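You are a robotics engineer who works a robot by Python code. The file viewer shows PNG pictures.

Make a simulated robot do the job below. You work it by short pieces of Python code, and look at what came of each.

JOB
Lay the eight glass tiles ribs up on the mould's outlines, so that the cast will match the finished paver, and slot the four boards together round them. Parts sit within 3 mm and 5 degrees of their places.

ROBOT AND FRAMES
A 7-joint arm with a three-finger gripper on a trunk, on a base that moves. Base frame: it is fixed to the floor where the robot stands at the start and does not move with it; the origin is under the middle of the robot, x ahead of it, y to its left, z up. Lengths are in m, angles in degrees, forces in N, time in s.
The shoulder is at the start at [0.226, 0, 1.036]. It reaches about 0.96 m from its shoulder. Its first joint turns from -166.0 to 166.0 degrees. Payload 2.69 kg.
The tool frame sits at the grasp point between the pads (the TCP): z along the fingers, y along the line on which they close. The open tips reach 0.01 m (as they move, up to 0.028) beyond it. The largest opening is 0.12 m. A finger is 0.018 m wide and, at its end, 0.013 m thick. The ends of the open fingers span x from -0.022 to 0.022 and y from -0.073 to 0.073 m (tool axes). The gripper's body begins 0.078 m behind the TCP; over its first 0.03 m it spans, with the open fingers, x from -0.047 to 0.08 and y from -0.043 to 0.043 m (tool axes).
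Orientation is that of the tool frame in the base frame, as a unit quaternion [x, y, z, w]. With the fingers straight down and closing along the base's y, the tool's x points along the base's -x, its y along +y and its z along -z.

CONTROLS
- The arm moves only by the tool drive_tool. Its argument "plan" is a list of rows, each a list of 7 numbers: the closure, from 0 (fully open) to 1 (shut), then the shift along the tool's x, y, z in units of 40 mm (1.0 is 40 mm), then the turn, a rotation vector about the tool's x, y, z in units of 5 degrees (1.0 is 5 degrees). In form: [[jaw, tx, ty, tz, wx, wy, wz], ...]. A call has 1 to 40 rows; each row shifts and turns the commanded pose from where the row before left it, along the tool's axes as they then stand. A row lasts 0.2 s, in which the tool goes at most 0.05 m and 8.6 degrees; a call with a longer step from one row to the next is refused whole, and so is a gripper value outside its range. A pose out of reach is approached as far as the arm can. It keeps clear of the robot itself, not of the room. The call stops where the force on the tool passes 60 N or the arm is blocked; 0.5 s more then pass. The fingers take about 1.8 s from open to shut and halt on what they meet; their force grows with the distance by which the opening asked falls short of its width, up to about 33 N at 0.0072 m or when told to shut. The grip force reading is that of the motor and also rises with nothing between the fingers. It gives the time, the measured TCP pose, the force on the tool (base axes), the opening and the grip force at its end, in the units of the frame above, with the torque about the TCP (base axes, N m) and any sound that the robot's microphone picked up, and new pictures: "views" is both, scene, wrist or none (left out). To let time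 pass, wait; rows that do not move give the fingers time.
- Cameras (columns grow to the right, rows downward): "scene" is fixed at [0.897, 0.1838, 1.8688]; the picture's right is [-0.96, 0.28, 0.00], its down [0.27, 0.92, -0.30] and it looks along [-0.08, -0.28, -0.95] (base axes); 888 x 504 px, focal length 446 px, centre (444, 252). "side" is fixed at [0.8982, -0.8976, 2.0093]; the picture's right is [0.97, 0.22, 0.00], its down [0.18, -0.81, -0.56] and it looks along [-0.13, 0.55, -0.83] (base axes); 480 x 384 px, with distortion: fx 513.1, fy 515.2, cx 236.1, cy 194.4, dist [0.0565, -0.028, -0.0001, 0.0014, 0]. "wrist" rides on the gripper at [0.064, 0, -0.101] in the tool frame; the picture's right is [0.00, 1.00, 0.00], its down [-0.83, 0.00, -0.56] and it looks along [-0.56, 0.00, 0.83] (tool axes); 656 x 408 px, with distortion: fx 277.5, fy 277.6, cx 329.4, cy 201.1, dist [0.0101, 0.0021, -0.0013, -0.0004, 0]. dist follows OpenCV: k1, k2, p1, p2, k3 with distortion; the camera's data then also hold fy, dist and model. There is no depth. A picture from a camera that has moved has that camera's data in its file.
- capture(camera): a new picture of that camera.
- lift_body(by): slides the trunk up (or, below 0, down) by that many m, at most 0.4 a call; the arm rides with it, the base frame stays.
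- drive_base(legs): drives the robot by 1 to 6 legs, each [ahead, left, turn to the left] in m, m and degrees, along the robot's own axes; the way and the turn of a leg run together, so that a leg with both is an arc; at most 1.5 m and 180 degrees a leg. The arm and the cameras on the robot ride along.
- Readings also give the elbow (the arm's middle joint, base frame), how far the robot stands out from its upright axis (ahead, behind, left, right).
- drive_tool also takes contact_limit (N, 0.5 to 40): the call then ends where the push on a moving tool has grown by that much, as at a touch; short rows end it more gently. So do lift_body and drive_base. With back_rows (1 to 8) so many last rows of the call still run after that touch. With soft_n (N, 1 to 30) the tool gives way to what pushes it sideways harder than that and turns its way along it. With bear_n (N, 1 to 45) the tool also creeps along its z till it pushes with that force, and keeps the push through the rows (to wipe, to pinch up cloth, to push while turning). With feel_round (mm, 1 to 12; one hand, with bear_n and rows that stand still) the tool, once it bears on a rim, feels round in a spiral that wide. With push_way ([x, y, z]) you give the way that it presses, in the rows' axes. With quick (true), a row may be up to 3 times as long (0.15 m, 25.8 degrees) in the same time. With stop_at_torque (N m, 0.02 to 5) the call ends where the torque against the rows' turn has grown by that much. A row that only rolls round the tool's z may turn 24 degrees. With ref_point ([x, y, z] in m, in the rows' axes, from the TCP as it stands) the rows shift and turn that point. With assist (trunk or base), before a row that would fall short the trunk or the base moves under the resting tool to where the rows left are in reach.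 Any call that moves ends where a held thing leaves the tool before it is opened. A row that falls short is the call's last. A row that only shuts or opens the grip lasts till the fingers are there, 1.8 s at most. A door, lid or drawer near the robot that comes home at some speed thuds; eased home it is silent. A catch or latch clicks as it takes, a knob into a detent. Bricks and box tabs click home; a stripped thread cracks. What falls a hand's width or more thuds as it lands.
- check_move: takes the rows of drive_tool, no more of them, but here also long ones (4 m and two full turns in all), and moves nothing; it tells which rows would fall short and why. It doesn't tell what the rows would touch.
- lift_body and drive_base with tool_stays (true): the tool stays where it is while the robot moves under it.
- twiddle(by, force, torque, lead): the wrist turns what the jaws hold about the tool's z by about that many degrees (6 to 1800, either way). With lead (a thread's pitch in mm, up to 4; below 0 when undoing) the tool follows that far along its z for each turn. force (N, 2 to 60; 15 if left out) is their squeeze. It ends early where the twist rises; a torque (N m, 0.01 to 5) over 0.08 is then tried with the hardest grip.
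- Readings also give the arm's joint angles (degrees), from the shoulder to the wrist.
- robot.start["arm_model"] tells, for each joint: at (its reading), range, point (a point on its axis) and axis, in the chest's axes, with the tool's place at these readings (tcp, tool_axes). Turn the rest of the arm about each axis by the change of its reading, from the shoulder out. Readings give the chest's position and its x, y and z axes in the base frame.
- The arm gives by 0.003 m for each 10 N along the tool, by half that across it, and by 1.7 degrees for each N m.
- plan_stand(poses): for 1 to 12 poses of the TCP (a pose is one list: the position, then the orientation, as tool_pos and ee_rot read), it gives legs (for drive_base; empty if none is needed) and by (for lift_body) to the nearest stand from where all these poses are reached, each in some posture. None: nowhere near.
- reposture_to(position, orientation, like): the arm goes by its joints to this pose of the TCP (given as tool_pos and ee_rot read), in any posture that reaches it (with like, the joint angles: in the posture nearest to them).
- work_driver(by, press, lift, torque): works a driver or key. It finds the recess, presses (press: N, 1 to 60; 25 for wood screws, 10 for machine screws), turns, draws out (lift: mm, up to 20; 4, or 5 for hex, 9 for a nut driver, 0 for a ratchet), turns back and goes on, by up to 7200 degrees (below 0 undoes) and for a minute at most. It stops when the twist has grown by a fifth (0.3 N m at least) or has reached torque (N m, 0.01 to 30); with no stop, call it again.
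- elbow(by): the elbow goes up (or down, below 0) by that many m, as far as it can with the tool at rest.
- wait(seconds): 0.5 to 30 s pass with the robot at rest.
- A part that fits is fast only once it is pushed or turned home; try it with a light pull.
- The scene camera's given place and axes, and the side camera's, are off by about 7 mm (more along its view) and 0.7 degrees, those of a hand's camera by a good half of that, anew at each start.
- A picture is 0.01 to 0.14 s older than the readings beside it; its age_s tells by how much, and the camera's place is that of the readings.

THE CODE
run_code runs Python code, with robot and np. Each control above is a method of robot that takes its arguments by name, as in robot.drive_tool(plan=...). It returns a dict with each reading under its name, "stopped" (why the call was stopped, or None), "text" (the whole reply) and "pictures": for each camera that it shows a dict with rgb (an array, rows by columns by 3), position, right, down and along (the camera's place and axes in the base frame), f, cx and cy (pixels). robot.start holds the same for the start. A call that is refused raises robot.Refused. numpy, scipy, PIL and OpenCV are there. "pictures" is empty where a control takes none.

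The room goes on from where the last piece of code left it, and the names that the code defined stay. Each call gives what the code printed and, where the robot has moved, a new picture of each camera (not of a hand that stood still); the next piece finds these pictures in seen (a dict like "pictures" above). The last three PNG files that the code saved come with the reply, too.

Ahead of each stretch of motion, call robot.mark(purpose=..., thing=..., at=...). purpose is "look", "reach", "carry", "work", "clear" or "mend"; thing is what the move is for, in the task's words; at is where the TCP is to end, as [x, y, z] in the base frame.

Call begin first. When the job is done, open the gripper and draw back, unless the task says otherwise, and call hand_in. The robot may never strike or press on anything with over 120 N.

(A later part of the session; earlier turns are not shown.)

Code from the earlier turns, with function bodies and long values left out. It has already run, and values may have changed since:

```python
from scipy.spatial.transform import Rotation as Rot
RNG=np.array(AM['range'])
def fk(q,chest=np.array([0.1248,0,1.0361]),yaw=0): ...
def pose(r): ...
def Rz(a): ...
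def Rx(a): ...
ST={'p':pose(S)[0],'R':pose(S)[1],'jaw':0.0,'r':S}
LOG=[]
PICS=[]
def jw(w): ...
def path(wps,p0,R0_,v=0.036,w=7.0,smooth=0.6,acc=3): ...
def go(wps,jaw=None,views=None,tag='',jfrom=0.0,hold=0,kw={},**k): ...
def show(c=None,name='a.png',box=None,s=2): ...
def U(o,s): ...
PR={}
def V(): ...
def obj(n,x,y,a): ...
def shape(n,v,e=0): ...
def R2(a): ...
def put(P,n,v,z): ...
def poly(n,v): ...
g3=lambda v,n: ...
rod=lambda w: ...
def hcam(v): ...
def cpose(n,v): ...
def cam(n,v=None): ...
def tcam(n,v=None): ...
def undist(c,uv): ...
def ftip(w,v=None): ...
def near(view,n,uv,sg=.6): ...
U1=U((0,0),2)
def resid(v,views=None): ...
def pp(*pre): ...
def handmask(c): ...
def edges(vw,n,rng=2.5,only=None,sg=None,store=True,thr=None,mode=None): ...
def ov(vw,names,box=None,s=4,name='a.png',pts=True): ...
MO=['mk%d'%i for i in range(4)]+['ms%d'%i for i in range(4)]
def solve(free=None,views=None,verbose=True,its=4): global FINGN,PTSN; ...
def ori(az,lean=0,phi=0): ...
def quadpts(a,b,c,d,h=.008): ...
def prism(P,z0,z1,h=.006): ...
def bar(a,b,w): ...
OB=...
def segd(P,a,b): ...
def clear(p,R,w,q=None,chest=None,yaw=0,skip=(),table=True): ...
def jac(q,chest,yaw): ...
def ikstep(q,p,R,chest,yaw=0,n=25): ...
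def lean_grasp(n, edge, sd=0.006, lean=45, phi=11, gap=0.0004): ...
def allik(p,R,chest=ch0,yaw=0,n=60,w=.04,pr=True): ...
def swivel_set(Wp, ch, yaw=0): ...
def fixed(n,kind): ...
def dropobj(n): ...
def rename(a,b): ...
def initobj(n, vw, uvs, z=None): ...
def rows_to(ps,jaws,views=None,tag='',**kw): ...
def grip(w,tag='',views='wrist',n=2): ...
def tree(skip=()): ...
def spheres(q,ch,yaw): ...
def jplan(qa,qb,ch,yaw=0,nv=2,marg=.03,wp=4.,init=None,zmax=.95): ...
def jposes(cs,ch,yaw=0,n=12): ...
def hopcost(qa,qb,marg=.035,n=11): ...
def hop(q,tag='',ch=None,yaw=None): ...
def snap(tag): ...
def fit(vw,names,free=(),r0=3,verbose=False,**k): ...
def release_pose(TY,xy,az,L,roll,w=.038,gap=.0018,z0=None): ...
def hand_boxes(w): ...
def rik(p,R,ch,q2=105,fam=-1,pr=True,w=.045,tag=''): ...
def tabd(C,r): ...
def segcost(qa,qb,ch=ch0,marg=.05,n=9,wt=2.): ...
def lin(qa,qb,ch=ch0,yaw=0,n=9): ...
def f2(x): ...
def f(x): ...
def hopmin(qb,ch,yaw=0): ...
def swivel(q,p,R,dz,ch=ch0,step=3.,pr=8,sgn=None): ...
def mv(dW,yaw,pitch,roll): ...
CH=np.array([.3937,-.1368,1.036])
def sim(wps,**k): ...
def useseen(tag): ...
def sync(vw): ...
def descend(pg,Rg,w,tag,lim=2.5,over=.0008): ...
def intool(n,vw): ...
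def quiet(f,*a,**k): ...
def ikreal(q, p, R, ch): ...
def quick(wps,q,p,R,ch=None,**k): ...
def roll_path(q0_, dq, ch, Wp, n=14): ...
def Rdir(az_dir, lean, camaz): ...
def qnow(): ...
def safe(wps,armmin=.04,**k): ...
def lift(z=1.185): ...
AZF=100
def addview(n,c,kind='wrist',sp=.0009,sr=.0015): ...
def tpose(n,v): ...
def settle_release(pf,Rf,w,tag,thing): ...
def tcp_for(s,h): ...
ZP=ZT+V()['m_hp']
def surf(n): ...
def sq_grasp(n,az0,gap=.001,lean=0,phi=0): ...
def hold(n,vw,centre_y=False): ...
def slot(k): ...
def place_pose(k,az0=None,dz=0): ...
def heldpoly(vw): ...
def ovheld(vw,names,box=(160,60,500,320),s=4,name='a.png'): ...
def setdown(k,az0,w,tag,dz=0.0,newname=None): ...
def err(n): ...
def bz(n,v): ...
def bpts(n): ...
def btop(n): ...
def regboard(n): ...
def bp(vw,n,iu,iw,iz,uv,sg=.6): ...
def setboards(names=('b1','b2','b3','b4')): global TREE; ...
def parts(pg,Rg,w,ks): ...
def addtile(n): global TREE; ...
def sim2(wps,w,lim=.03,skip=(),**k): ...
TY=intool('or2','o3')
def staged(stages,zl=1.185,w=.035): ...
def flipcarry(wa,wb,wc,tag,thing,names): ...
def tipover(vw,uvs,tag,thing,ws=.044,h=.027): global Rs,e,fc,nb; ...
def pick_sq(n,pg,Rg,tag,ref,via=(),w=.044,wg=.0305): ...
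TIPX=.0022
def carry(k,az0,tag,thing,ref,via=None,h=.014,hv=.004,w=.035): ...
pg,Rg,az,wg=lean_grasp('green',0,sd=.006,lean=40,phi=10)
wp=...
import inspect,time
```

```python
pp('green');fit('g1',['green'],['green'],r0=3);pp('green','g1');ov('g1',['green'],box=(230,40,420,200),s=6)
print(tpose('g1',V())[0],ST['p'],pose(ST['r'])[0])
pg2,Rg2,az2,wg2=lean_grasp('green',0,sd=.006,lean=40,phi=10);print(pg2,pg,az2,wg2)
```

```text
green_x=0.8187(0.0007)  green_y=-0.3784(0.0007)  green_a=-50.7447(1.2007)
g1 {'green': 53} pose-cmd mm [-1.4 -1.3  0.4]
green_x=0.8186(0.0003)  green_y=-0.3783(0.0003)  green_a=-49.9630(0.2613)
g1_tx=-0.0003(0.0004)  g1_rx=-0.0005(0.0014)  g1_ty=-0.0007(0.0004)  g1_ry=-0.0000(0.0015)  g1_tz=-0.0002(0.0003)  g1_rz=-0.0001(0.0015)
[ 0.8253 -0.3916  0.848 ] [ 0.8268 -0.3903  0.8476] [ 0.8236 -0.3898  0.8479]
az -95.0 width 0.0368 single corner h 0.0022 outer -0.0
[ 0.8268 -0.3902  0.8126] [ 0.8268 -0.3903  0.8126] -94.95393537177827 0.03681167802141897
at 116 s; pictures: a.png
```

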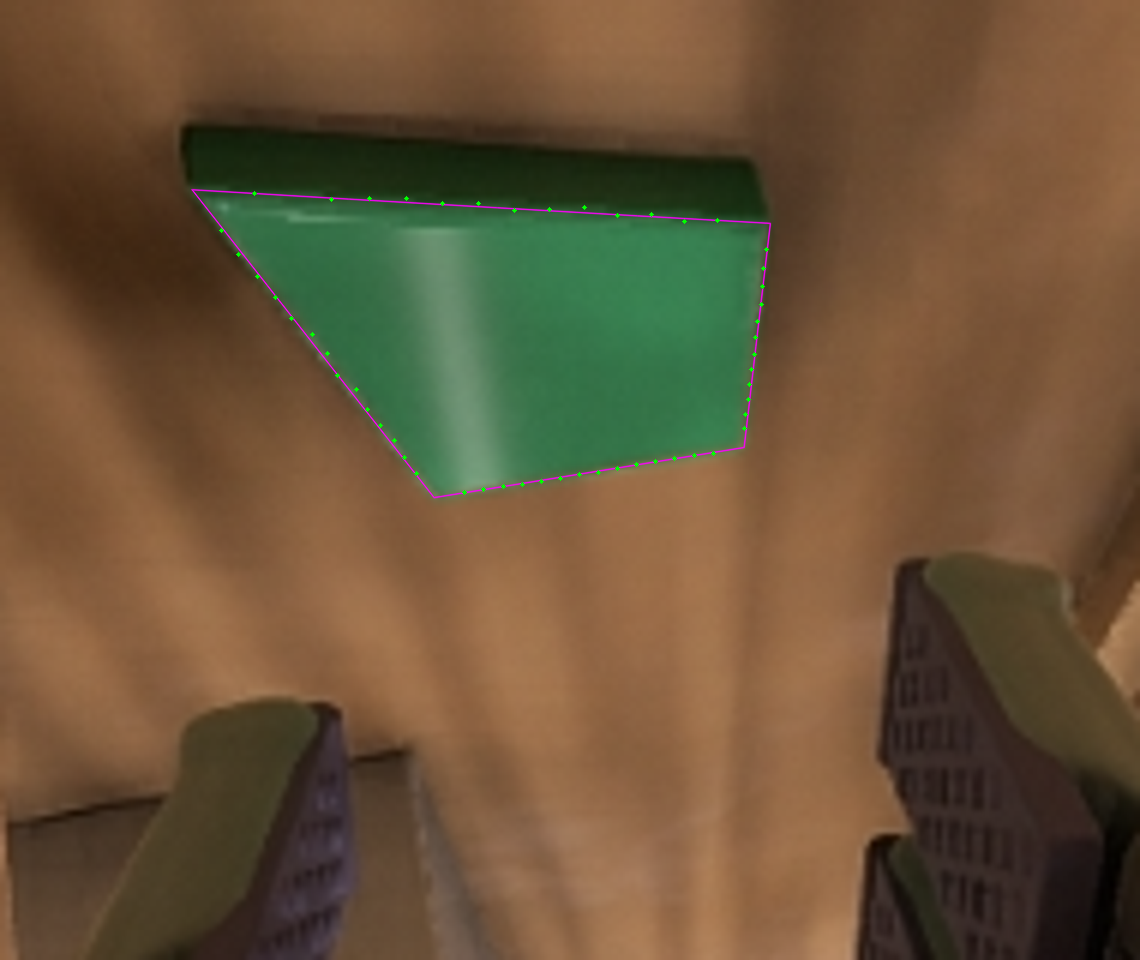

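```python
sync('g1');pg,Rg=pg2,Rg2
parts(pg,Rg,.043,['b1','b2'])
r=descend(pg,Rg,.043,'g2')
r=grip(.033,'g3');addview('g3',PICS[-1]);ov('g3',['green'],box=(200,80,460,300),s=4,pts=False)
```

```text
b1 [71, 60, 47, 68, 57, 42, 33, 57, 15]
    b2 [30, 39, 48, 81, 82, 83, 87, 92, 125]
g2 t 119.3 stop stopped in row 11: the force on the tool changed by as much as was asked; the commanded pose now lies on the row's line, as far along as the tool got p [ 0.8257 -0.3887  0.8129] err mm [-1.1  1.5  1.1] deg [-0.1 -0.2 -0.2] F [0.4, -0.1, 0.0] w 0.0428 f 0.0 q [96.7, 92.4, -98.6, 95.7, -48.1, 88.3, 93.8] elb [0.4863, -0.4995, 1.0438] {}
g3 t 120.3 stop None p [ 0.8232 -0.3886  0.8127] err mm [-3.6  1.6 -0.2] deg [-0.3 -0.1 -0.2] F [-0.1, 0.5, 0.0] w 0.0378 f 15.8 q [96.8, 92.4, -98.6, 95.9, -48.1, 88.3, 93.8] elb [0.4833, -0.4966, 1.0437] {}
at 120 s; pictures: scene, wrist, side, a.png
```

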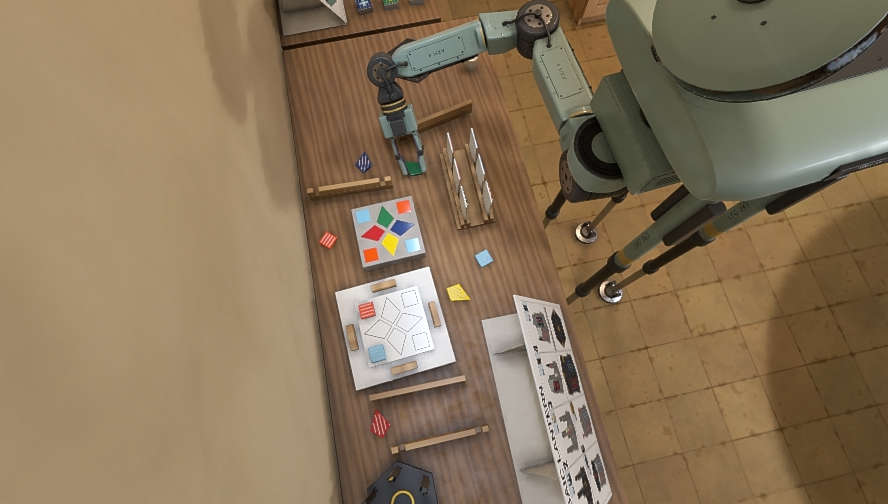

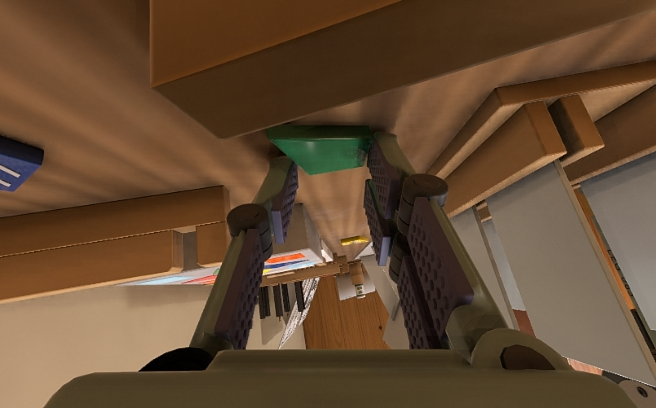

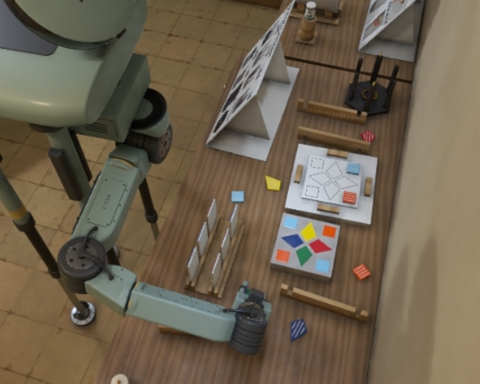

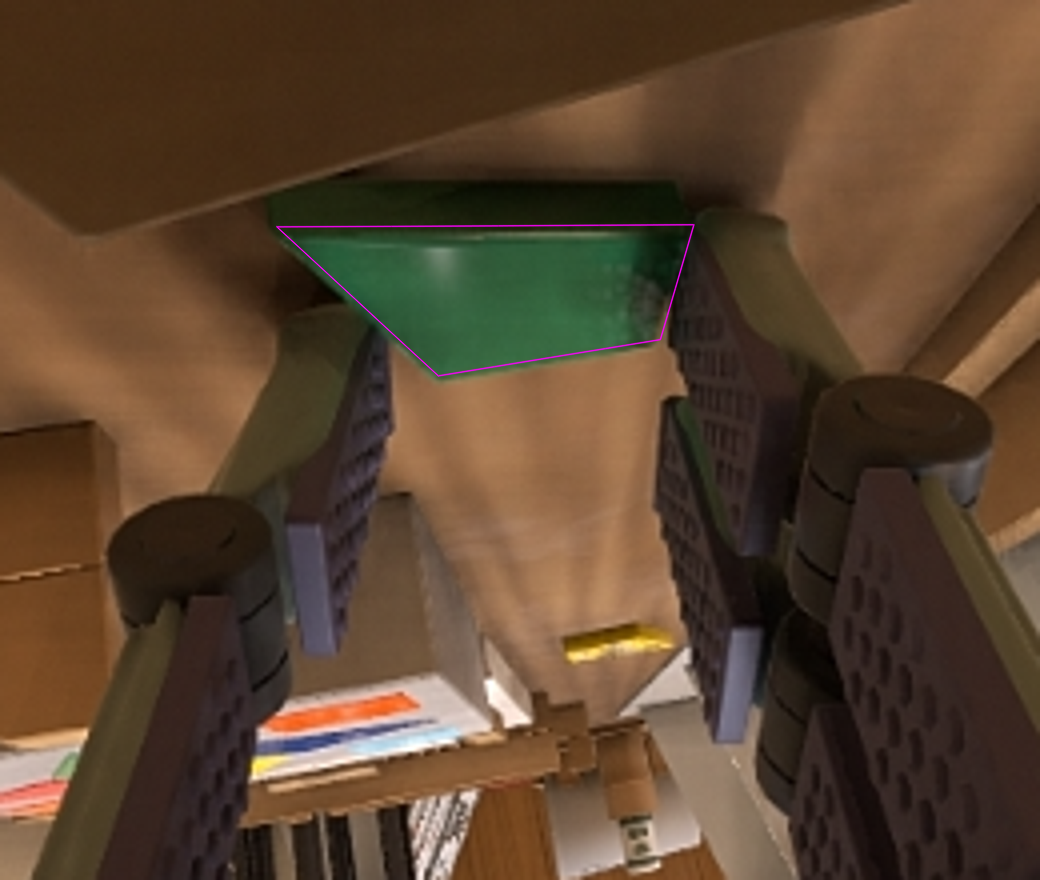

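```python
rename('green','green.old');obj('green',*[V()['green.old_'+s] for s in'xya']);PR['green_x'][2]=PR['green_y'][2]=.002
near('g3','green',U([(270,236),(683,232),(660,340),(440,380)],(200,80),4) if False else [((x+.5)/4-.5+200,(y+.5)/4-.5+80) for x,y in [(270,238),(684,234),(660,341),(440,380)]])
solve(['g3','green']);pp('green','g3')
TY0=TY.copy();TY=intool('green','g3');print((TY*1e3).round(1))
for l in LOG: print(l[0],l[1],l[2],l[4].round(0))
print(AZF)
```

```text
rms 0.53 med 0.24 6506
green_x=0.8190(0.0008)  green_y=-0.3771(0.0010)  green_a=-48.3506(0.4367)
g3_tx=-0.0001(0.0008)  g3_rx=-0.0000(0.0015)  g3_ty=-0.0003(0.0008)  g3_ry=-0.0001(0.0015)  g3_tz=0.0000(0.0004)  g3_rz=0.0000(0.0015)
[[ -1.8  19.   40.2]
 [ 22.8  18.   19.6]
 [ 26.9 -27.1   6. ]
 [ -6.  -12.6  36.7]
 [  2.2  17.9  45. ]
 [ 26.8  16.9  24.4]
 [ 30.9 -28.2  10.8]
 [ -2.1 -13.7  41.4]]
y1 2.0 [ 0.5206 -0.1709  1.0178] [-37. 107.  62. 124.  60. 102.  65.]
y2 4.0 [ 0.6007 -0.0742  0.8737] [-53.  98.  82. 126.  79.  92.  70.]
y3 6.1 [ 0.6417 -0.0522  0.8216] [-39. 107. 104. 136. 114.  97.  58.]
y4 7.8 [ 0.6223 -0.138   0.8228] [-19. 106. 104. 124. 100. 105.  40.]
y5 10.1 [ 0.6239 -0.1386  0.8129] [-18. 108. 108. 124.  99. 101.  39.]
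y6 11.1 [ 0.6238 -0.1386  0.8129] [-18. 108. 108. 124.  99. 101.  39.]
y7 13.0 [ 0.6115 -0.105   0.8706] [-40. 107.  89. 122.  80.  94.  64.]
y8 14.8 [ 0.6689 -0.0879  0.8629] [-62. 114.  98. 121.  60.  46.  66.]
y9 16.8 [ 0.7155 -0.0872  0.9008] [-69. 119. 117. 133.  64. -21.  64.]
y10 20.3 [ 0.7995 -0.025   0.8165] [-60.  89. 115. 128.   6. -64.  66.]
y11 21.4 [ 0.8001 -0.0253  0.8092] [-60.  88. 116. 127.   7. -63.  66.]
y12 22.6 [ 0.8001 -0.0252  0.8093] [-60.  88. 116. 127.   7. -63.  66.]
s0 24.3 [ 0.7657 -0.0735  0.9005] [-51.  96. 104. 136. -12. -84.  72.]
s1 27.8 [ 0.7147 -0.0645  1.0478] [-85. 114.  90. 129. -26.  12. -78.]
s2 29.7 [ 0.751  -0.1809  1.0278] [-54. 100.  90. 138.  -9. -59. -80.]
s3 32.5 [ 0.7512 -0.1807  1.0274] [-12.  27.  29. 138. -12. -76.   6.]
s4 33.3 [ 0.751  -0.1807  1.0278] [ -3.  26.  19. 138. -11. -77.  10.]
s5 36.3 [ 0.7507 -0.181   1.0278] [  26.   25.  -12.  138.   -9.  -80. -133.]
s6 39.7 [ 0.7513 -0.1808  1.0276] [ 84. 103. -91. 138.  12. -77. -41.]
d1 42.1 [ 1.0192 -0.3176  1.0291] [ 84. 103. -91. 138.  12. -76. -41.]
l0 45.9 [ 0.9255 -0.0062  0.9892] [ 76. 110. -97. 126.  11.  28. -48.]
l1 51.1 [ 0.8101 -0.1399  0.8343] [  44.  110. -106.  115.  -58.  102.   45.]
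l2 53.0 [ 0.8031 -0.1426  0.8122] [  44.  108. -108.  116.  -60.  100.   46.]
l3 54.0 [ 0.8031 -0.1426  0.8122] [  44.  108. -108.  116.  -60.  100.   46.]
l4 58.0 [ 0.9264 -0.0092  0.8847] [ 50.  91. -80. 113. -73.  83. -36.]
elb 59.3 [ 0.9265 -0.0096  0.8845] [ 51. 114. -95. 113. -55.  63. -46.]
l5 61.1 [0.9577 0.0196 0.8751] [ 57.  87. -90. 108. -51.  57. -65.]
elb 62.5 [0.9575 0.021  0.874 ] [  51.  116. -114.  108.   -5.   42. -100.]
l6 64.3 [0.9669 0.0293 0.8403] [  55.   92. -110.  100.   -8.   48. -112.]
l7a 65.5 [0.9671 0.0291 0.8346] [  55.   92. -110.  100.   -8.   48. -113.]
l7 66.5 [0.9672 0.029  0.8346] [  55.   92. -110.  100.   -8.   48. -113.]
l8 70.8 [0.9388 0.069  0.8617] [ 31. 112. -97. 107. -69.  73. -21.]
l9 72.4 [0.9645 0.0367 0.8348] [ 31. 108. -99. 103. -74.  77. -22.]
l10 73.6 [0.9644 0.0367 0.835 ] [ 31. 108. -99. 103. -74.  77. -22.]
l11 75.5 [1.0288 0.0626 0.8367] [  22.  106. -101.   87.  -74.   81.  -28.]
l12a 76.4 [1.0289 0.0638 0.8344] [  22.  105. -101.   87.  -74.   80.  -28.]
l12 77.0 [1.0288 0.0638 0.8345] [  22.  105. -101.   87.  -74.   80.  -28.]
o1 81.8 [0.915  0.2221 0.8623] [ -10.   98. -109.   46.  -34.  109.   72.]
o2 84.8 [0.9136 0.2207 0.8114] [ -10.   94. -111.   45.  -37.  106.   69.]
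o3 85.6 [0.9137 0.2207 0.8114] [ -10.   94. -111.   45.  -37.  106.   69.]
o4a 90.5 [0.938  0.0394 0.8902] [ 44.  97. -83. 111. -73.  76. -25.]
elb 91.7 [0.938  0.0397 0.8902] [ 44. 116. -96. 111. -55.  59. -34.]
o4b 93.5 [0.9467 0.0215 0.8753] [ 58.  86. -89. 110. -52.  57. -63.]
elb 95.0 [0.9467 0.0219 0.8748] [  52.  118. -114.  110.   -3.   41. -101.]
o4 96.8 [0.9522 0.0243 0.8421] [  57.   92. -110.  103.   -7.   48. -114.]
o5a 97.8 [0.9526 0.0236 0.8342] [  57.   92. -111.  103.   -7.   48. -114.]
o5 98.8 [0.9527 0.0236 0.8342] [  57.   92. -111.  103.   -7.   48. -114.]
o6 103.3 [0.921  0.0644 0.8622] [ 33. 111. -95. 110. -70.  73. -21.]
o7a 104.9 [0.9504 0.0338 0.8337] [ 32. 107. -98. 106. -75.  78. -24.]
o7 106.1 [0.9505 0.0338 0.8339] [ 32. 108. -98. 106. -75.  78. -24.]
o8 110.2 [ 1.0282 -0.0418  0.8375] [  35.  110. -104.   94.  -70.   76.   54.]
o9a 111.1 [ 1.0269 -0.0409  0.8346] [  35.  110. -104.   94.  -70.   75.   54.]
o9 111.7 [ 1.0269 -0.0409  0.8341] [  35.  110. -104.   94.  -70.   75.   54.]
g1 116.4 [ 0.8236 -0.3898  0.8479] [ 98.  95. -96.  96. -45.  90.  96.]
g2 119.3 [ 0.8257 -0.3887  0.8129] [ 97.  92. -99.  96. -48.  88.  94.]
g3 120.3 [ 0.8232 -0.3886  0.8127] [ 97.  92. -99.  96. -48.  88.  94.]
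100
at 120 s; pictures: none, as the robot has not moved
```

```python
print((TY0*1e3).round(1))
for roll in(-11,-8,-5):
    pf,Rf=release_pose(TY,[.945,.03],AZF,73,roll,w=.038,gap=.003,z0=ZP)
print(list(OB))
for w in(.038,.068):
    z=ftip(w);f_=np.array([[x,y,z] for x,ys in[(-.022,(w/2,w/2+.02)),(-.009,(-w/2,-w/2-.02))] for y in ys])
    for roll in(-11,-8):
        pf,Rf=quiet(release_pose,TY,[.945,.03],AZF,73,roll,w=.038,gap=.003,z0=ZP);print(w,roll,((f_@Rf.T+pf-[0,0,ZP])*1e3).round(1).tolist())
```

```text
[[ -0.3  17.7  40.6]
 [ 23.7  17.6  17.4]
 [ 19.2 -15.1  12.9]
 [ -4.7 -15.1  36.1]
 [  4.   16.5  45.1]
 [ 28.   16.4  21.9]
 [ 23.5 -16.3  17.3]
 [ -0.4 -16.3  40.5]]
hand [ 3.   6.8  8.   4.1  2.8  9.7 19.7 36.1] tile [18.4 47.2 46.4  9.4 20.6 49.4 48.5 11.6] face normal [ 0.39 -0.85 -0.34] angle 110.0
hand [ 3.   5.8 10.   7.2  4.8  9.8 23.1 35.1] tile [18.6 47.7 49.2 11.2 20.8 49.9 51.4 13.4] face normal [ 0.38 -0.86 -0.35] angle 111.0
hand [ 3.   4.7 12.1 10.3  6.8  9.9 26.5 34. ] tile [18.7 48.  51.9 12.9 21.  50.3 54.2 15.2] face normal [ 0.36 -0.86 -0.36] angle 111.0
['sign', 'rack', 'paver', 'mould', 'lantern', 'wall', 'b1', 'b2', 'b3', 'b4', 'cleat', 'Tlb2.m', 'Tor2.m']
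0.038 -11 [[965.3, 54.1, 3.0], [984.7, 57.5, 6.8], [925.6, 50.9, 8.0], [906.3, 47.5, 4.1]]
0.038 -8 [[964.0, 53.8, 3.0], [983.5, 57.3, 5.8], [924.6, 50.7, 10.0], [905.1, 47.3, 7.2]]
0.068 -11 [[980.2, 54.0, 6.7], [999.5, 57.4, 10.5], [911.4, 45.7, 5.9], [892.1, 42.3, 2.1]]
0.068 -8 [[979.0, 53.8, 5.9], [998.5, 57.2, 8.7], [910.3, 45.5, 8.7], [890.8, 42.1, 6.0]]
at 120 s; pictures: none, as the robot has not moved
```

```python
pf,Rf=release_pose(TY,[.945,.03],AZF,72.5,-11,w=.038,gap=.0025,z0=ZP)
p0=ST['p'];R0=ST['R']
wa=[(p0+[0,.002,.03],R0,.015),(p0+[.012,.02,.085],ori(-88,25,6)),((.885,-.2,.925),ori(-10,5,0)),((.935,.04,.89),ori(92,-20))]
wb=[((.945,.028,.875),Rz(AZF)@Rx(-6)@ori(0,-52))]
wc=[(pf+[0,-.002,.025],Rf),(pf+[0,0,.008],Rf,.012)]
staged([wa,wb,wc],w=.038)
for w in(.038,.068): print(w);parts(pf,Rf,w,['cleat','Tlb2.m','Tor2.m','paver'])
```

```text
hand [ 2.5  6.3  7.4  3.6  3.3 10.1 20.  36.4] tile [17.8 46.7 45.9  8.8 19.9 48.8 48.  10.9] face normal [ 0.39 -0.86 -0.33] angle 109.0
{'n': 33, 'arm': -0.062, 'elbz': 0.855, 'err': 0.4981, 'lim': 0} [ 51.  59. -68. 106. -67.  81.  38.] {'b1': 0.019}
{'n': 7, 'arm': 0.03, 'elbz': 1.025, 'err': 0.0, 'lim': 8} [  48.   91. -115.   90.   11.   71.  -39.] {}
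{'n': 7, 'arm': -0.042, 'elbz': 1.003, 'err': 0.0, 'lim': 6} [  33.   89. -135.   76.   35.   94.  -66.] {'mould': 0.011, 'cleat': 0.012}
0.038
    cleat [27, 27, 33, 47, 81, 43, 25, 4, 76]
    Tlb2.m [86, 89, 93, 33, 35, 47, 95, 103, 128]
    Tor2.m [91, 85, 81, 52, 38, 32, 31, 29, 88]
    paver [149, 133, 87, 157, 141, 95, 41, 36, 88]
0.068
    cleat [12, 13, 19, 48, 68, 43, 25, 4, 76]
    Tlb2.m [101, 104, 94, 19, 29, 43, 95, 103, 128]
    Tor2.m [102, 97, 81, 46, 34, 27, 31, 29, 88]
    paver [143, 127, 84, 157, 142, 95, 41, 36, 88]
at 120 s; pictures: none, as the robot has not moved
```

```python
def trace(wps,q=None,p=None,R=None,step=2):
    q=qnow() if q is None else q
    for i,(pp2,RR) in enumerate(path(wps,ST['p'] if p is None else p,ST['R'] if R is None else R)):
        q,e=ikreal(q,pp2,RR,CH)
        if i%step==0: print(i,pp2.round(3),q.round(0),round(e,4),fk(q,CH)[2][3].round(2))
    return q
trace(wa)
```

```text
0 [ 0.827 -0.39   0.818] [  86.  124. -121.  123.  -51.   44.  172.] 0.3674 [ 0.55 -0.44  1.22]
2 [ 0.828 -0.387  0.844] [  91.  124. -113.  123.  -54.   49.  172.] 0.3841 [ 0.52 -0.44  1.23]
4 [ 0.836 -0.374  0.885] [ 96. 124. -98. 128. -71.  58. 172.] 0.4981 [ 0.5  -0.44  1.23]
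6 [ 0.845 -0.349  0.901] [ 97. 124. -90. 133. -80.  64. 172.] 0.4524 [ 0.49 -0.44  1.24]
8 [ 0.853 -0.319  0.906] [ 98. 124. -86. 137. -85.  63. 172.] 0.3469 [ 0.49 -0.44  1.24]
10 [ 0.861 -0.29   0.911] [  82.   69.  -63.  141. -111.  115.  172.] 0.0707 [ 0.57 -0.47  0.92]
12 [ 0.869 -0.261  0.915] [  85.   75.  -66.  143. -108.  104.  169.] 0.0 [ 0.56 -0.48  0.96]
14 [ 0.876 -0.231  0.92 ] [  85.   75.  -67.  145. -108.   98.  158.] 0.0 [ 0.56 -0.48  0.96]
16 [ 0.884 -0.202  0.924] [  84.   74.  -67.  146. -108.   93.  147.] 0.0 [ 0.56 -0.48  0.95]
18 [ 0.891 -0.17   0.921] [  84.   70.  -68.  145. -106.   86.  134.] 0.0 [ 0.56 -0.48  0.93]
20 [ 0.898 -0.138  0.916] [  84.   66.  -70.  143. -102.   80.  119.] 0.0 [ 0.56 -0.47  0.9 ]
22 [ 0.905 -0.105  0.911] [ 82.  63. -71. 139. -97.  75. 104.] 0.0 [ 0.57 -0.45  0.88]
24 [ 0.911 -0.073  0.906] [ 77.  60. -72. 134. -90.  73.  89.] 0.0 [ 0.6  -0.44  0.87]
26 [ 0.918 -0.041  0.902] [ 72.  59. -72. 127. -83.  73.  74.] 0.0 [ 0.62 -0.42  0.86]
28 [ 0.925 -0.008  0.897] [ 64.  58. -71. 120. -76.  75.  59.] 0.0 [ 0.66 -0.4   0.85]
30 [0.932 0.024 0.892] [ 55.  58. -69. 111. -70.  78.  45.] 0.0 [ 0.7  -0.38  0.86]
32 [0.935 0.04  0.89 ] [ 51.  59. -68. 106. -67.  81.  38.] 0.0 [ 0.72 -0.36  0.86]
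at 120 s; pictures: none, as the robot has not moved
```

```python
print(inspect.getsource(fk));print(robot.start['arm_model'].keys())
import types
for k,f in list(globals().items()):
    if isinstance(f,types.FunctionType):
        nm=set(f.__code__.co_names)
        for c in f.__code__.co_consts:
            if isinstance(c,types.CodeType): nm|=set(c.co_names)
        u=nm&{'R0','p0','TY0','f_','roll','w','z','l','f','k','pg2','az'}
        if u: print(k,u)
```

```text
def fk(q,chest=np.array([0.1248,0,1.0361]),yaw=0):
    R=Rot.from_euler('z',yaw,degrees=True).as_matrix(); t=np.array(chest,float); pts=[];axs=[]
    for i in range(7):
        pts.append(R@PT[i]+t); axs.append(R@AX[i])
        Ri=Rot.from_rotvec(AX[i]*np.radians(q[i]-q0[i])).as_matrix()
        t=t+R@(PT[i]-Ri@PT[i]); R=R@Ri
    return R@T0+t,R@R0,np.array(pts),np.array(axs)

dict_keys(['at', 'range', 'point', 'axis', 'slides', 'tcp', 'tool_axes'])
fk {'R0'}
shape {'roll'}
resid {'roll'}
at 120 s; pictures: none, as the robot has not moved
```

```python
A_=np.array(robot.start['arm_model']['tool_axes'],float)
for nm,M_ in(('T',A_.T),('asis',A_)):
    R0=M_;print(nm,np.degrees(Rot.from_matrix(fk(qnow(),CH)[1]@pose(ST['r'])[1].T).magnitude()))
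best=min((A_.T,A_),key=lambda M_:np.degrees(Rot.from_matrix(fk(qnow(),CH)[1]@np.linalg.inv(R0)@M_@pose(ST['r'])[1].T).magnitude()))
R0=Rot.from_matrix(best).as_matrix();print(R0)
staged([wa,wb,wc],w=.038);trace(wa,step=3)
```

```text
T 0.10426943778229728
asis 0.10426943778229728
[[-1.     -0.0002  0.    ]
 [-0.0002  1.     -0.0001]
 [ 0.     -0.0001 -1.    ]]
{'n': 33, 'arm': 0.071, 'elbz': 1.037, 'err': 0.0, 'lim': 18} [ 43.  89. -78. 112. -79.  83. -22.] {'b1': 0.019}
{'n': 7, 'arm': 0.054, 'elbz': 1.023, 'err': 0.0, 'lim': 10} [ 58.  88. -91. 110. -51.  54. -64.] {}
{'n': 7, 'arm': 0.067, 'elbz': 1.05, 'err': 0.0, 'lim': 9} [  56.   94. -112.  105.   -4.   46. -117.] {'mould': 0.011, 'cleat': 0.012}
0 [ 0.827 -0.39   0.818] [ 96.  93. -98.  95. -48.  89.  94.] 0.0 [ 0.49 -0.5   1.05]
3 [ 0.832 -0.381  0.865] [ 96.  98. -94.  99. -48.  90.  96.] 0.0 [ 0.49 -0.5   1.09]
6 [ 0.845 -0.349  0.901] [ 92. 104. -89. 105. -53.  90.  92.] 0.0 [ 0.52 -0.49  1.13]
9 [ 0.857 -0.305  0.908] [ 86. 105. -86. 109. -56.  92.  82.] 0.0 [ 0.55 -0.48  1.13]
12 [ 0.869 -0.261  0.915] [ 80. 106. -84. 113. -61.  93.  72.] 0.0 [ 0.59 -0.47  1.14]
15 [ 0.88  -0.217  0.922] [ 73. 106. -81. 116. -65.  93.  62.] 0.0 [ 0.63 -0.46  1.14]
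18 [ 0.891 -0.17   0.921] [ 68. 104. -79. 119. -69.  92.  50.] 0.0 [ 0.66 -0.44  1.13]
21 [ 0.901 -0.122  0.914] [ 63. 101. -78. 120. -72.  89.  36.] 0.0 [ 0.69 -0.43  1.11]
24 [ 0.911 -0.073  0.906] [ 57.  97. -78. 120. -75.  87.  20.] 0.0 [ 0.71 -0.42  1.09]
27 [ 0.922 -0.025  0.899] [ 52.  93. -78. 118. -77.  85.   3.] 0.0 [ 0.74 -0.4   1.06]
30 [0.932 0.024 0.892] [ 45.  90. -78. 114. -79.  83. -16.] 0.0 [ 0.77 -0.37  1.04]
at 120 s; pictures: none, as the robot has not moved
```

```python
ok=flipcarry(wa,wb,wc,'g4','green glass tile',MO+['lb2.m']);print(ok);print(tpose('g4',V())[0]-pf)
```

```text
g4a t 127.3 stop None p [0.9351 0.0425 0.8895] err mm [ 0.1  2.5 -0.5] deg [ 0.  -0.3 -0.2] F [0.2, 0.2, -0.2] w 0.0378 f 15.9 q [42.9, 89.9, -77.8, 112.2, -78.2, 82.7, -21.8] elb [0.7811, -0.3564, 1.037] {}
elb t 128.6 stop None p [0.9341 0.0417 0.8895] err mm [-0.9  1.7 -0.5] deg [-0.1 -0.3 -0.3] F [0.7, 0.1, 0.2] w 0.0378 f 15.5 q [44.6, 115.6, -95.0, 112.4, -57.3, 58.9, -31.8] elb [0.7534, -0.3396, 1.1805] {}
  pred {'n': 7, 'arm': 0.051, 'elbz': 1.02, 'err': 0.0, 'lim': 11} [ 58.  87. -91. 110. -51.  55. -64.]
g4b t 130.4 stop None p [0.944  0.0294 0.8746] err mm [-1.   1.4 -0.4] deg [ 0.1  0.2 -0.3] F [-0.2, 0.6, 0.1] w 0.0378 f 16.0 q [57.7, 85.6, -88.9, 110.6, -53.7, 56.3, -61.6] elb [0.7162, -0.4214, 1.0054] {}
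elb t 132.0 stop None p [0.9441 0.0298 0.8749] err mm [-0.9  1.8 -0.1] deg [ 0.   0.2 -0.2] F [0.3, -0.3, 0.6] w 0.0378 f 15.7 q [51.3, 117.5, -113.4, 110.6, -4.1, 39.7, -99.8] elb [0.7233, -0.3704, 1.1856] {}
  pred {'n': 7, 'arm': 0.067, 'elbz': 1.05, 'err': 0.0, 'lim': 9} [  56.   94. -112.  105.   -4.   46. -117.]
g4 t 133.8 stop None p [0.9437 0.0328 0.8398] err mm [-1.3  2.8 -0.9] deg [-0.1  0.1 -0.1] F [0.2, -0.4, -0.5] w 0.0378 f 15.3 q [56.8, 92.7, -110.2, 105.1, -7.5, 45.5, -113.1] elb [0.7204, -0.4197, 1.0337] {}
g4 {'mk0': 0, 'mk1': 21, 'mk2': 39, 'mk3': 14, 'ms0': 0, 'ms1': 19, 'ms2': 0, 'ms3': 0, 'lb2.m': 4} pose-cmd mm [ 0.6  1.  -0.9]
True
[0.0006 0.001  0.0071]
at 134 s; pictures: scene, wrist, side, a.png
```

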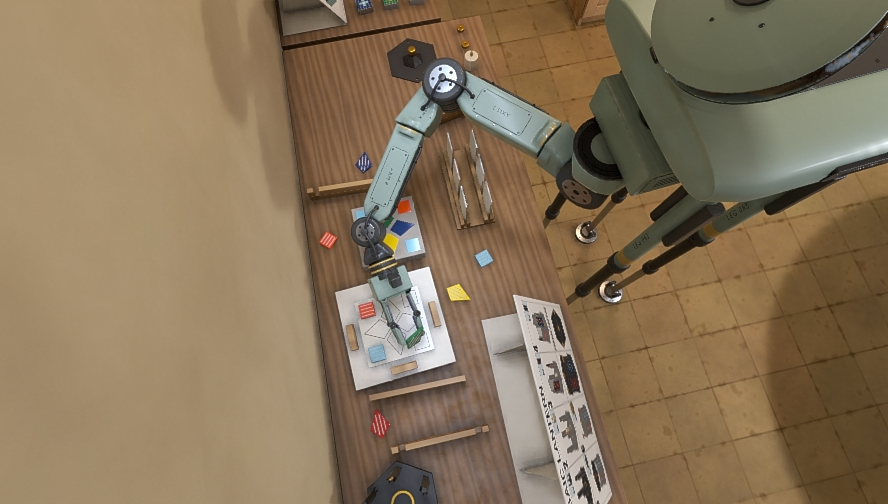

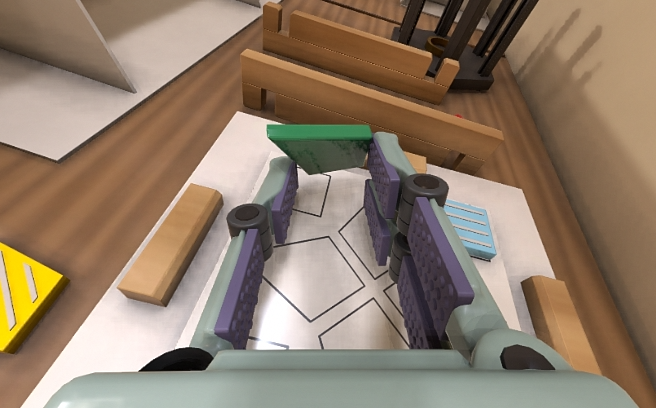

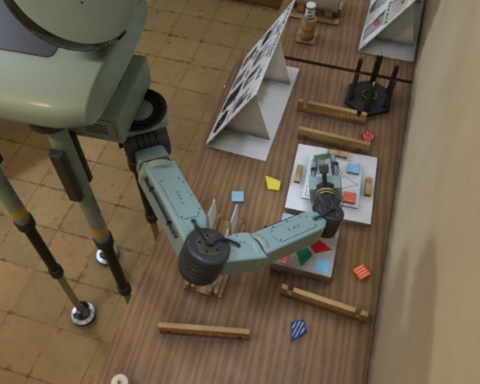

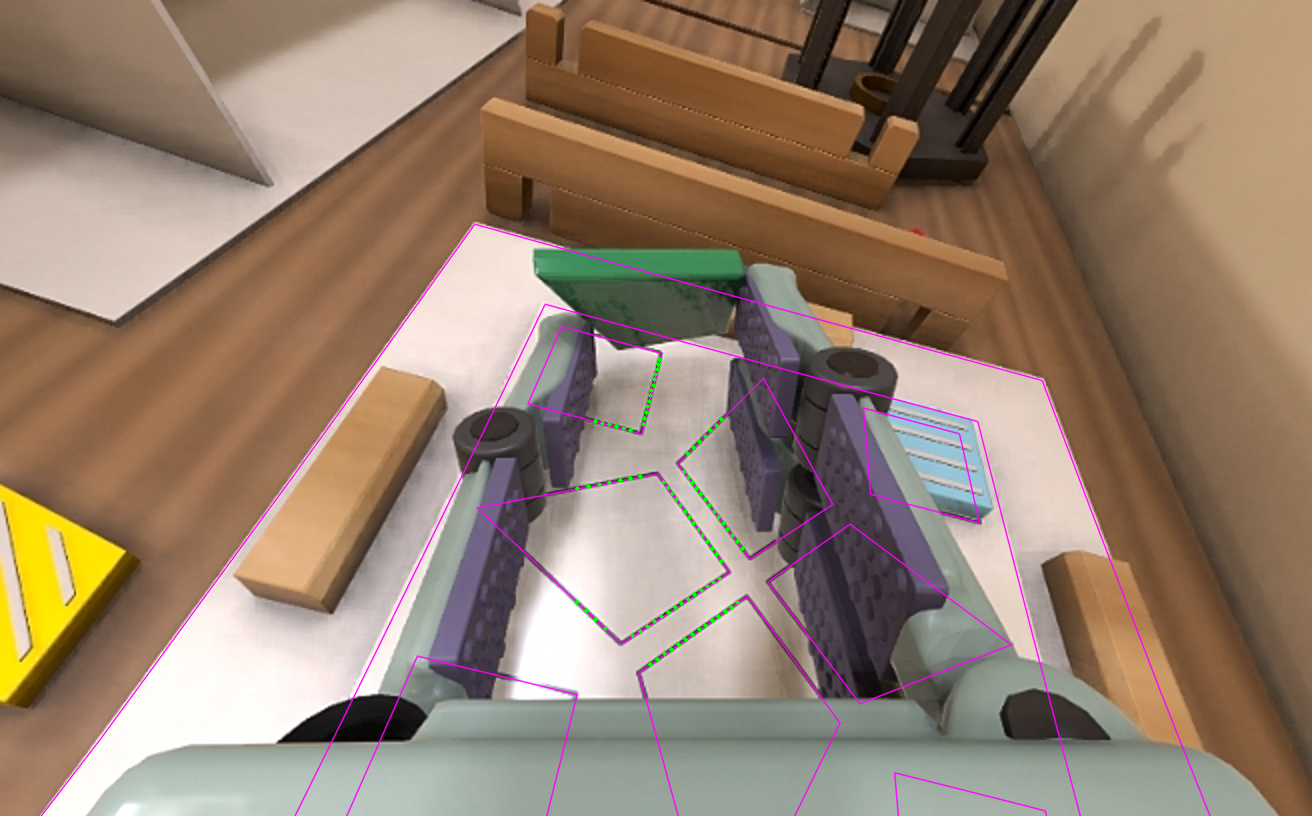

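```python
sync('g4');r=settle_release(pf,Rf,.068,'g5','green glass tile');show()
```

```text
g5a t 134.9 stop None p [0.9443 0.0332 0.833 ] err mm [-1.3  2.2  0.3] deg [-0.2  0.1 -0. ] F [-0.4, 0.9, -0.8] w 0.0378 f 15.0 q [56.6, 92.0, -110.7, 104.7, -7.9, 45.5, -113.4] elb [0.7189, -0.4161, 1.0283] {}
g5 t 135.9 stop None p [0.9443 0.0333 0.833 ] err mm [-1.3  2.3  0.3] deg [-0.2  0.1 -0. ] F [0.1, 0.0, 0.0] w 0.0677 f 0.0 q [56.6, 92.0, -110.7, 104.7, -7.9, 45.5, -113.4] elb [0.7189, -0.4161, 1.0283] {}
at 136 s; pictures: scene, wrist, side, a.png
```

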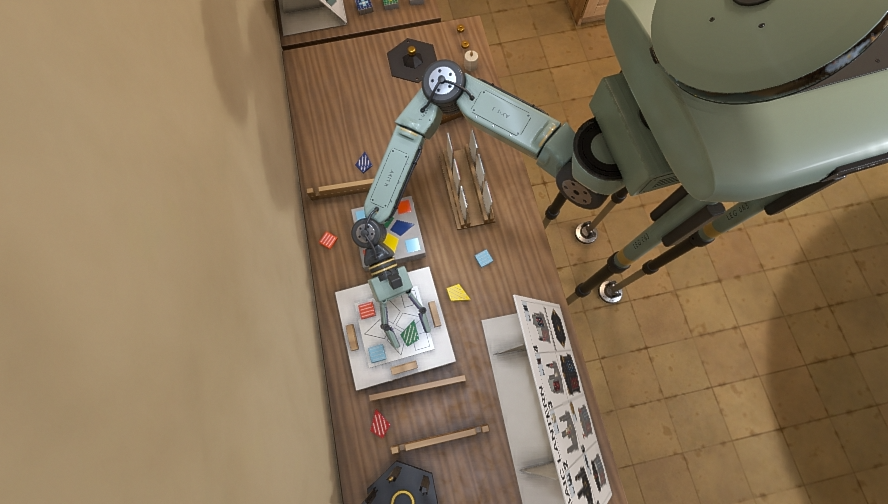

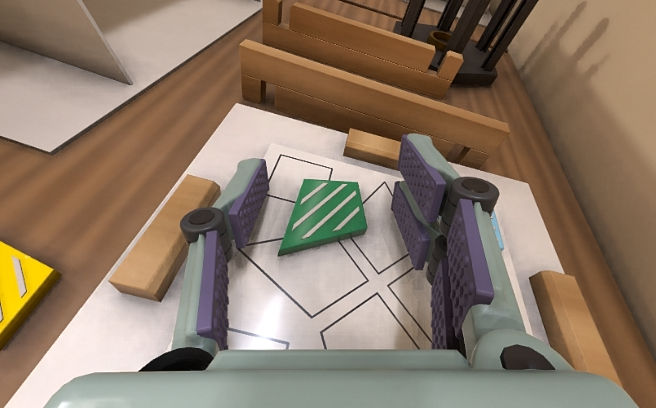

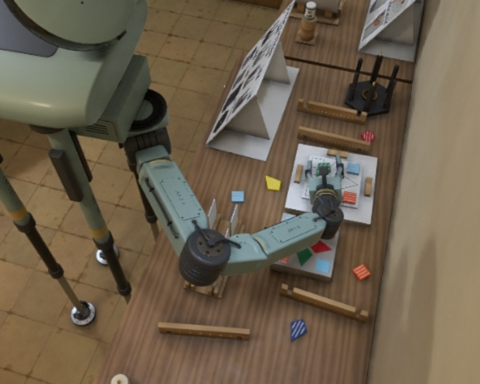

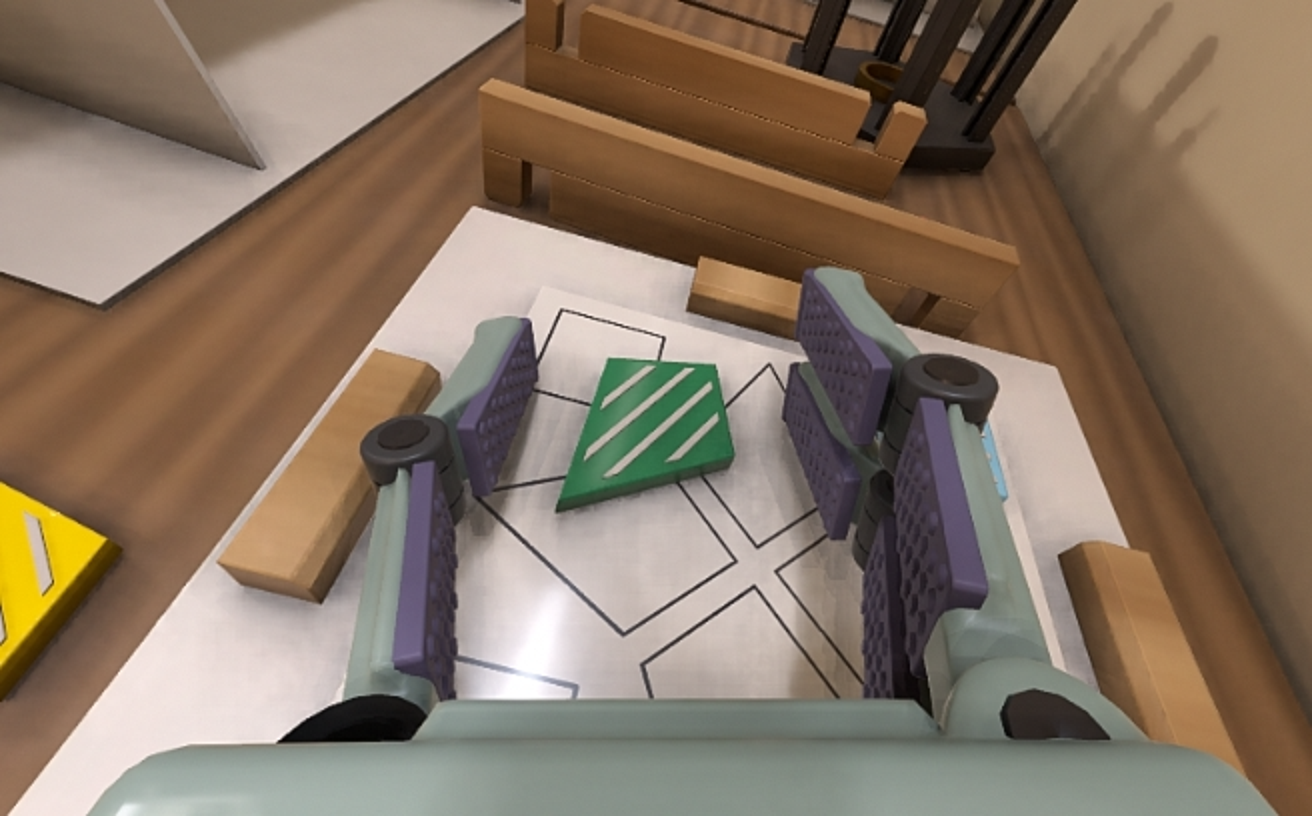

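```python
fit('g5',MO,r0=4)
initobj('green.f.m','g5',U1([(716,365),(609,358),(558,498),(734,454)]),z=ZP+.0064);solve(['g5','green.f.m'],verbose=False)
fit('g5',MO+['green.f.m'],['green.f.m'],r0=2.5);pp('green.f.m');ov('g5',['green.f.m']+MO,box=(240,140,420,290),s=6)
def kite_grasp(n,side,s0=.018,gap=.0008,lean=0,phi=0):
    # side +1: double finger flat on the short edge whose normal is a+135
    v=V();a=v[n+'_a'];c=np.array([v[n+'_x'],v[n+'_y']]);d=v['kd']
    es=R2(a+45*side)@[1,0];ny=R2(a+135*side)@[1,0];B_=c-R2(a)@[d,0]
    w=.0321+.293*(s0+.009);R=ori(a+135*side+90,lean,phi)
    tip=np.r_[B_+es*s0-ny*w/2,surf(n)];z=ftip(w)+TIPX
    p=tip-R@[0,0,z];low=min((R@[x,y,z])[2] for x,ys in[(.022,(w/2,w/2+.013)),(-.022,(w/2,w/2+.013)),(.009,(-w/2,-w/2-.013)),(-.009,(-w/2,-w/2-.013))] for y in ys)
    p[2]=surf(n)+gap-low;return p,R,w
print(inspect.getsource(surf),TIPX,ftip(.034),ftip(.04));print(RNG)
sync('g5')
for side in(1,-1):
    pg,Rg,wg=kite_grasp('green.f.m',side);azg=np.degrees(np.arctan2(Rg[1,0],Rg[0,0]));print(side,pg,wg,azg)
    wp=[(ST['p']+[0,0,.022],Rz(AZF)@Rx(-8)@ori(0,-62),.02),(pg+[0,-.004,.035],ori(100+(azg%360-100)*.5,-25)),(pg+[0,0,.018],Rg),(pg,Rg,.009)]
    safe(wp);sim2(wp,.05)
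```

```text
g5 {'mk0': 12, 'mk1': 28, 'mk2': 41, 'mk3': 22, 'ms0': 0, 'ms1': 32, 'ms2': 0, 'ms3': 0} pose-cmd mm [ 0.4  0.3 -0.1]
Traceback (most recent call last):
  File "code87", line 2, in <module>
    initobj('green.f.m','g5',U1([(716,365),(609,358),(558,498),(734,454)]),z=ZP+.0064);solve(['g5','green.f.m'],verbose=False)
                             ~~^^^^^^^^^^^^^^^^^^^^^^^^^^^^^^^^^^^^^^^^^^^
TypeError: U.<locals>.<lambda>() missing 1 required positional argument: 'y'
at 136 s; pictures: none, as the robot has not moved
```

```python
UU=lambda L,o=(0,0),s=2:[U(o,s)(*u) for u in L]
initobj('green.f.m','g5',UU([(716,365),(609,358),(558,498),(734,454)]),z=ZP+.0064);solve(['g5','green.f.m'],verbose=False)
fit('g5',MO+['green.f.m'],['green.f.m'],r0=2.5);pp('green.f.m');ov('g5',['green.f.m']+MO,box=(240,140,420,290),s=6)
def kite_grasp(n,side,s0=.018,gap=.0008,lean=0,phi=0):
    # side +1: double finger flat on the short edge whose normal is a+135
    v=V();a=v[n+'_a'];c=np.array([v[n+'_x'],v[n+'_y']]);d=v['kd']
    es=R2(a+45*side)@[1,0];ny=R2(a+135*side)@[1,0];B_=c-R2(a)@[d,0]
    w=.0321+.293*(s0+.009);R=ori(a+135*side+90,lean,phi)
    tip=np.r_[B_+es*s0-ny*w/2,surf(n)];z=ftip(w)+TIPX
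    p=tip-R@[0,0,z];low=min((R@[x,y,z])[2] for x,ys in[(.022,(w/2,w/2+.013)),(-.022,(w/2,w/2+.013)),(.009,(-w/2,-w/2-.013)),(-.009,(-w/2,-w/2-.013))] for y in ys)
    p[2]=surf(n)+gap-low;return p,R,w
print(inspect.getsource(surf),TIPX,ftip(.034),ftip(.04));print(RNG)
sync('g5')
for side in(1,-1):
    pg,Rg,wg=kite_grasp('green.f.m',side);azg=np.degrees(np.arctan2(Rg[1,0],Rg[0,0]));print(side,pg,wg,azg)
    wp=[(ST['p']+[0,0,.022],Rz(AZF)@Rx(-8)@ori(0,-62),.02),(pg+[0,-.004,.035],ori(100+(azg%360-100)*.5,-25)),(pg+[0,0,.018],Rg),(pg,Rg,.009)]
    safe(wp);sim2(wp,.05)
```

```text
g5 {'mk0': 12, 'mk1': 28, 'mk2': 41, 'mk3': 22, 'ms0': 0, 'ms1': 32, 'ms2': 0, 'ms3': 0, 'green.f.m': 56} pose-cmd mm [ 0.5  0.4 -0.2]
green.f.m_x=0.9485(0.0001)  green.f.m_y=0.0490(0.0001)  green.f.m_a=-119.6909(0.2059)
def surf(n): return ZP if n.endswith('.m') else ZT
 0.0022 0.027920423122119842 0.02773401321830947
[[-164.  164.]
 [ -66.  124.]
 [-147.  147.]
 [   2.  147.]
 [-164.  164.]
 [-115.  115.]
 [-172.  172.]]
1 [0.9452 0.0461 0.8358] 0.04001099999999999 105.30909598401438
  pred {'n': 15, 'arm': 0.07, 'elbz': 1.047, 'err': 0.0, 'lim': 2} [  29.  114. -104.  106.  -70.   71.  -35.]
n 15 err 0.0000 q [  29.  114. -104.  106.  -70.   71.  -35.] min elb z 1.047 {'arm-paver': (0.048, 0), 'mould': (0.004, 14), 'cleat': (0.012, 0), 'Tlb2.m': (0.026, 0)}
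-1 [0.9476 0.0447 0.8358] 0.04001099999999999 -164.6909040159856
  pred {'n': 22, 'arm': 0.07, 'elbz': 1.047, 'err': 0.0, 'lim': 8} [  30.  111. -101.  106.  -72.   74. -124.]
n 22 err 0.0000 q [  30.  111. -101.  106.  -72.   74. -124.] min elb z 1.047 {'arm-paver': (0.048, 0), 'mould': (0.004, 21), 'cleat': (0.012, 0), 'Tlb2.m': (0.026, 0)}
at 136 s; pictures: a.png
```

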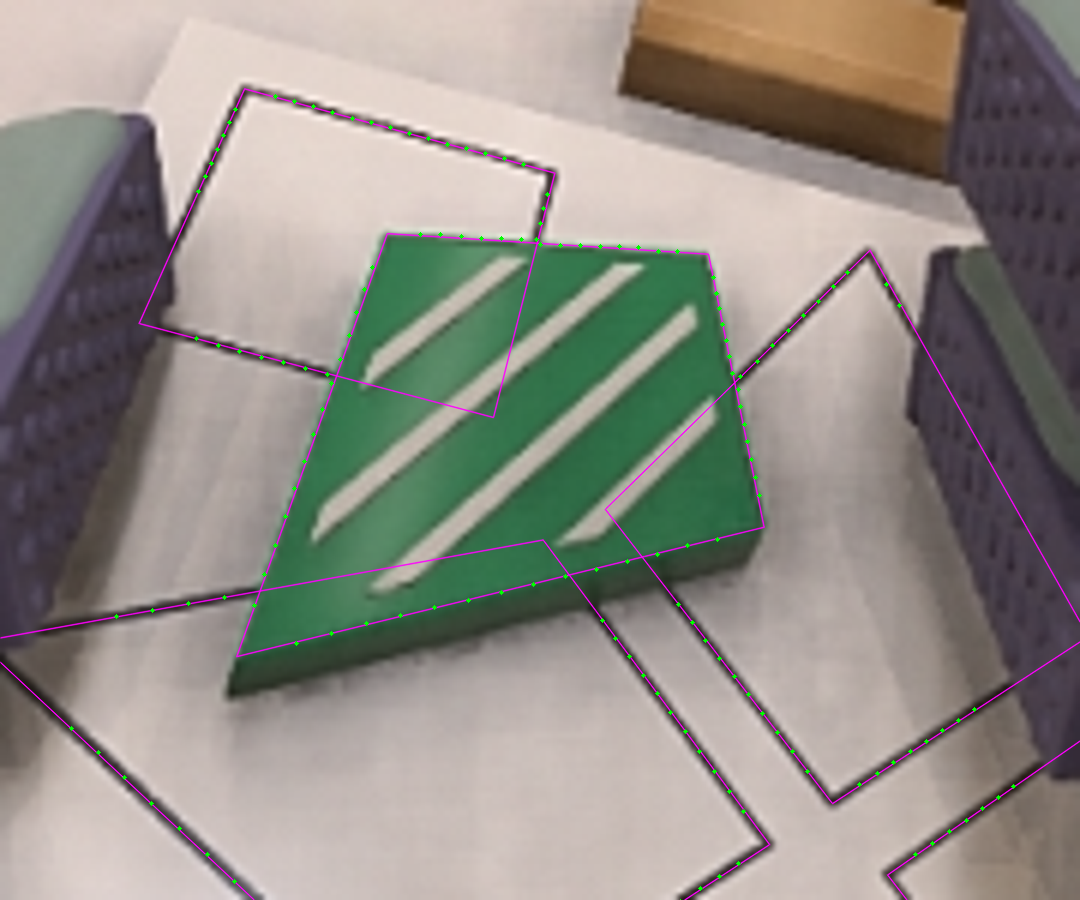

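```python
pg,Rg,wg=kite_grasp('green.f.m',-1)
wp=[(ST['p']+[0,0,.022],Rz(AZF)@Rx(-8)@ori(0,-62),.02),(pg+[0,-.004,.035],ori(147,-25)),(pg+[0,0,.022],Rg),(pg+[0,0,.011],Rg,.012)]
robot.mark(purpose='reach',thing='green glass tile',at=pg.tolist())
if safe(wp):
    r=go(wp,jaw=jw(.047),jfrom=.3,views='wrist',tag='g6');addview('g6',PICS[-1]);fit('g6',MO+['green.f.m'],['green.f.m'],r0=4);pp('green.f.m');ov('g6',['green.f.m']+MO,box=(160,0,500,260),s=3)
    print(tpose('g6',V())[0]-pg)
```

```text
pred {'n': 21, 'arm': 0.07, 'elbz': 1.047, 'err': 0.0, 'lim': 8} [  30.  112. -100.  106.  -71.   75. -124.]
g6 t 140.6 stop None p [0.9473 0.0455 0.8478] err mm [-0.3  0.8  1. ] deg [-0.1 -0.1 -0.2] F [0.0, 0.3, -0.4] w 0.0465 f 0.0 q [30.9, 109.6, -97.2, 106.1, -73.0, 78.1, -122.8] elb [0.804, -0.2804, 1.1443] {}
g6 {'mk0': 7, 'mk1': 31, 'mk2': 31, 'mk3': 37, 'ms0': 12, 'ms1': 29, 'ms2': 56, 'ms3': 0, 'green.f.m': 24} pose-cmd mm [-1.3  1.4  1. ]
green.f.m_x=0.9486(0.0001)  green.f.m_y=0.0489(0.0001)  green.f.m_a=-119.9849(0.1785)
[-0.0013  0.0014  0.012 ]
at 141 s; pictures: scene, wrist, side, a.png
```

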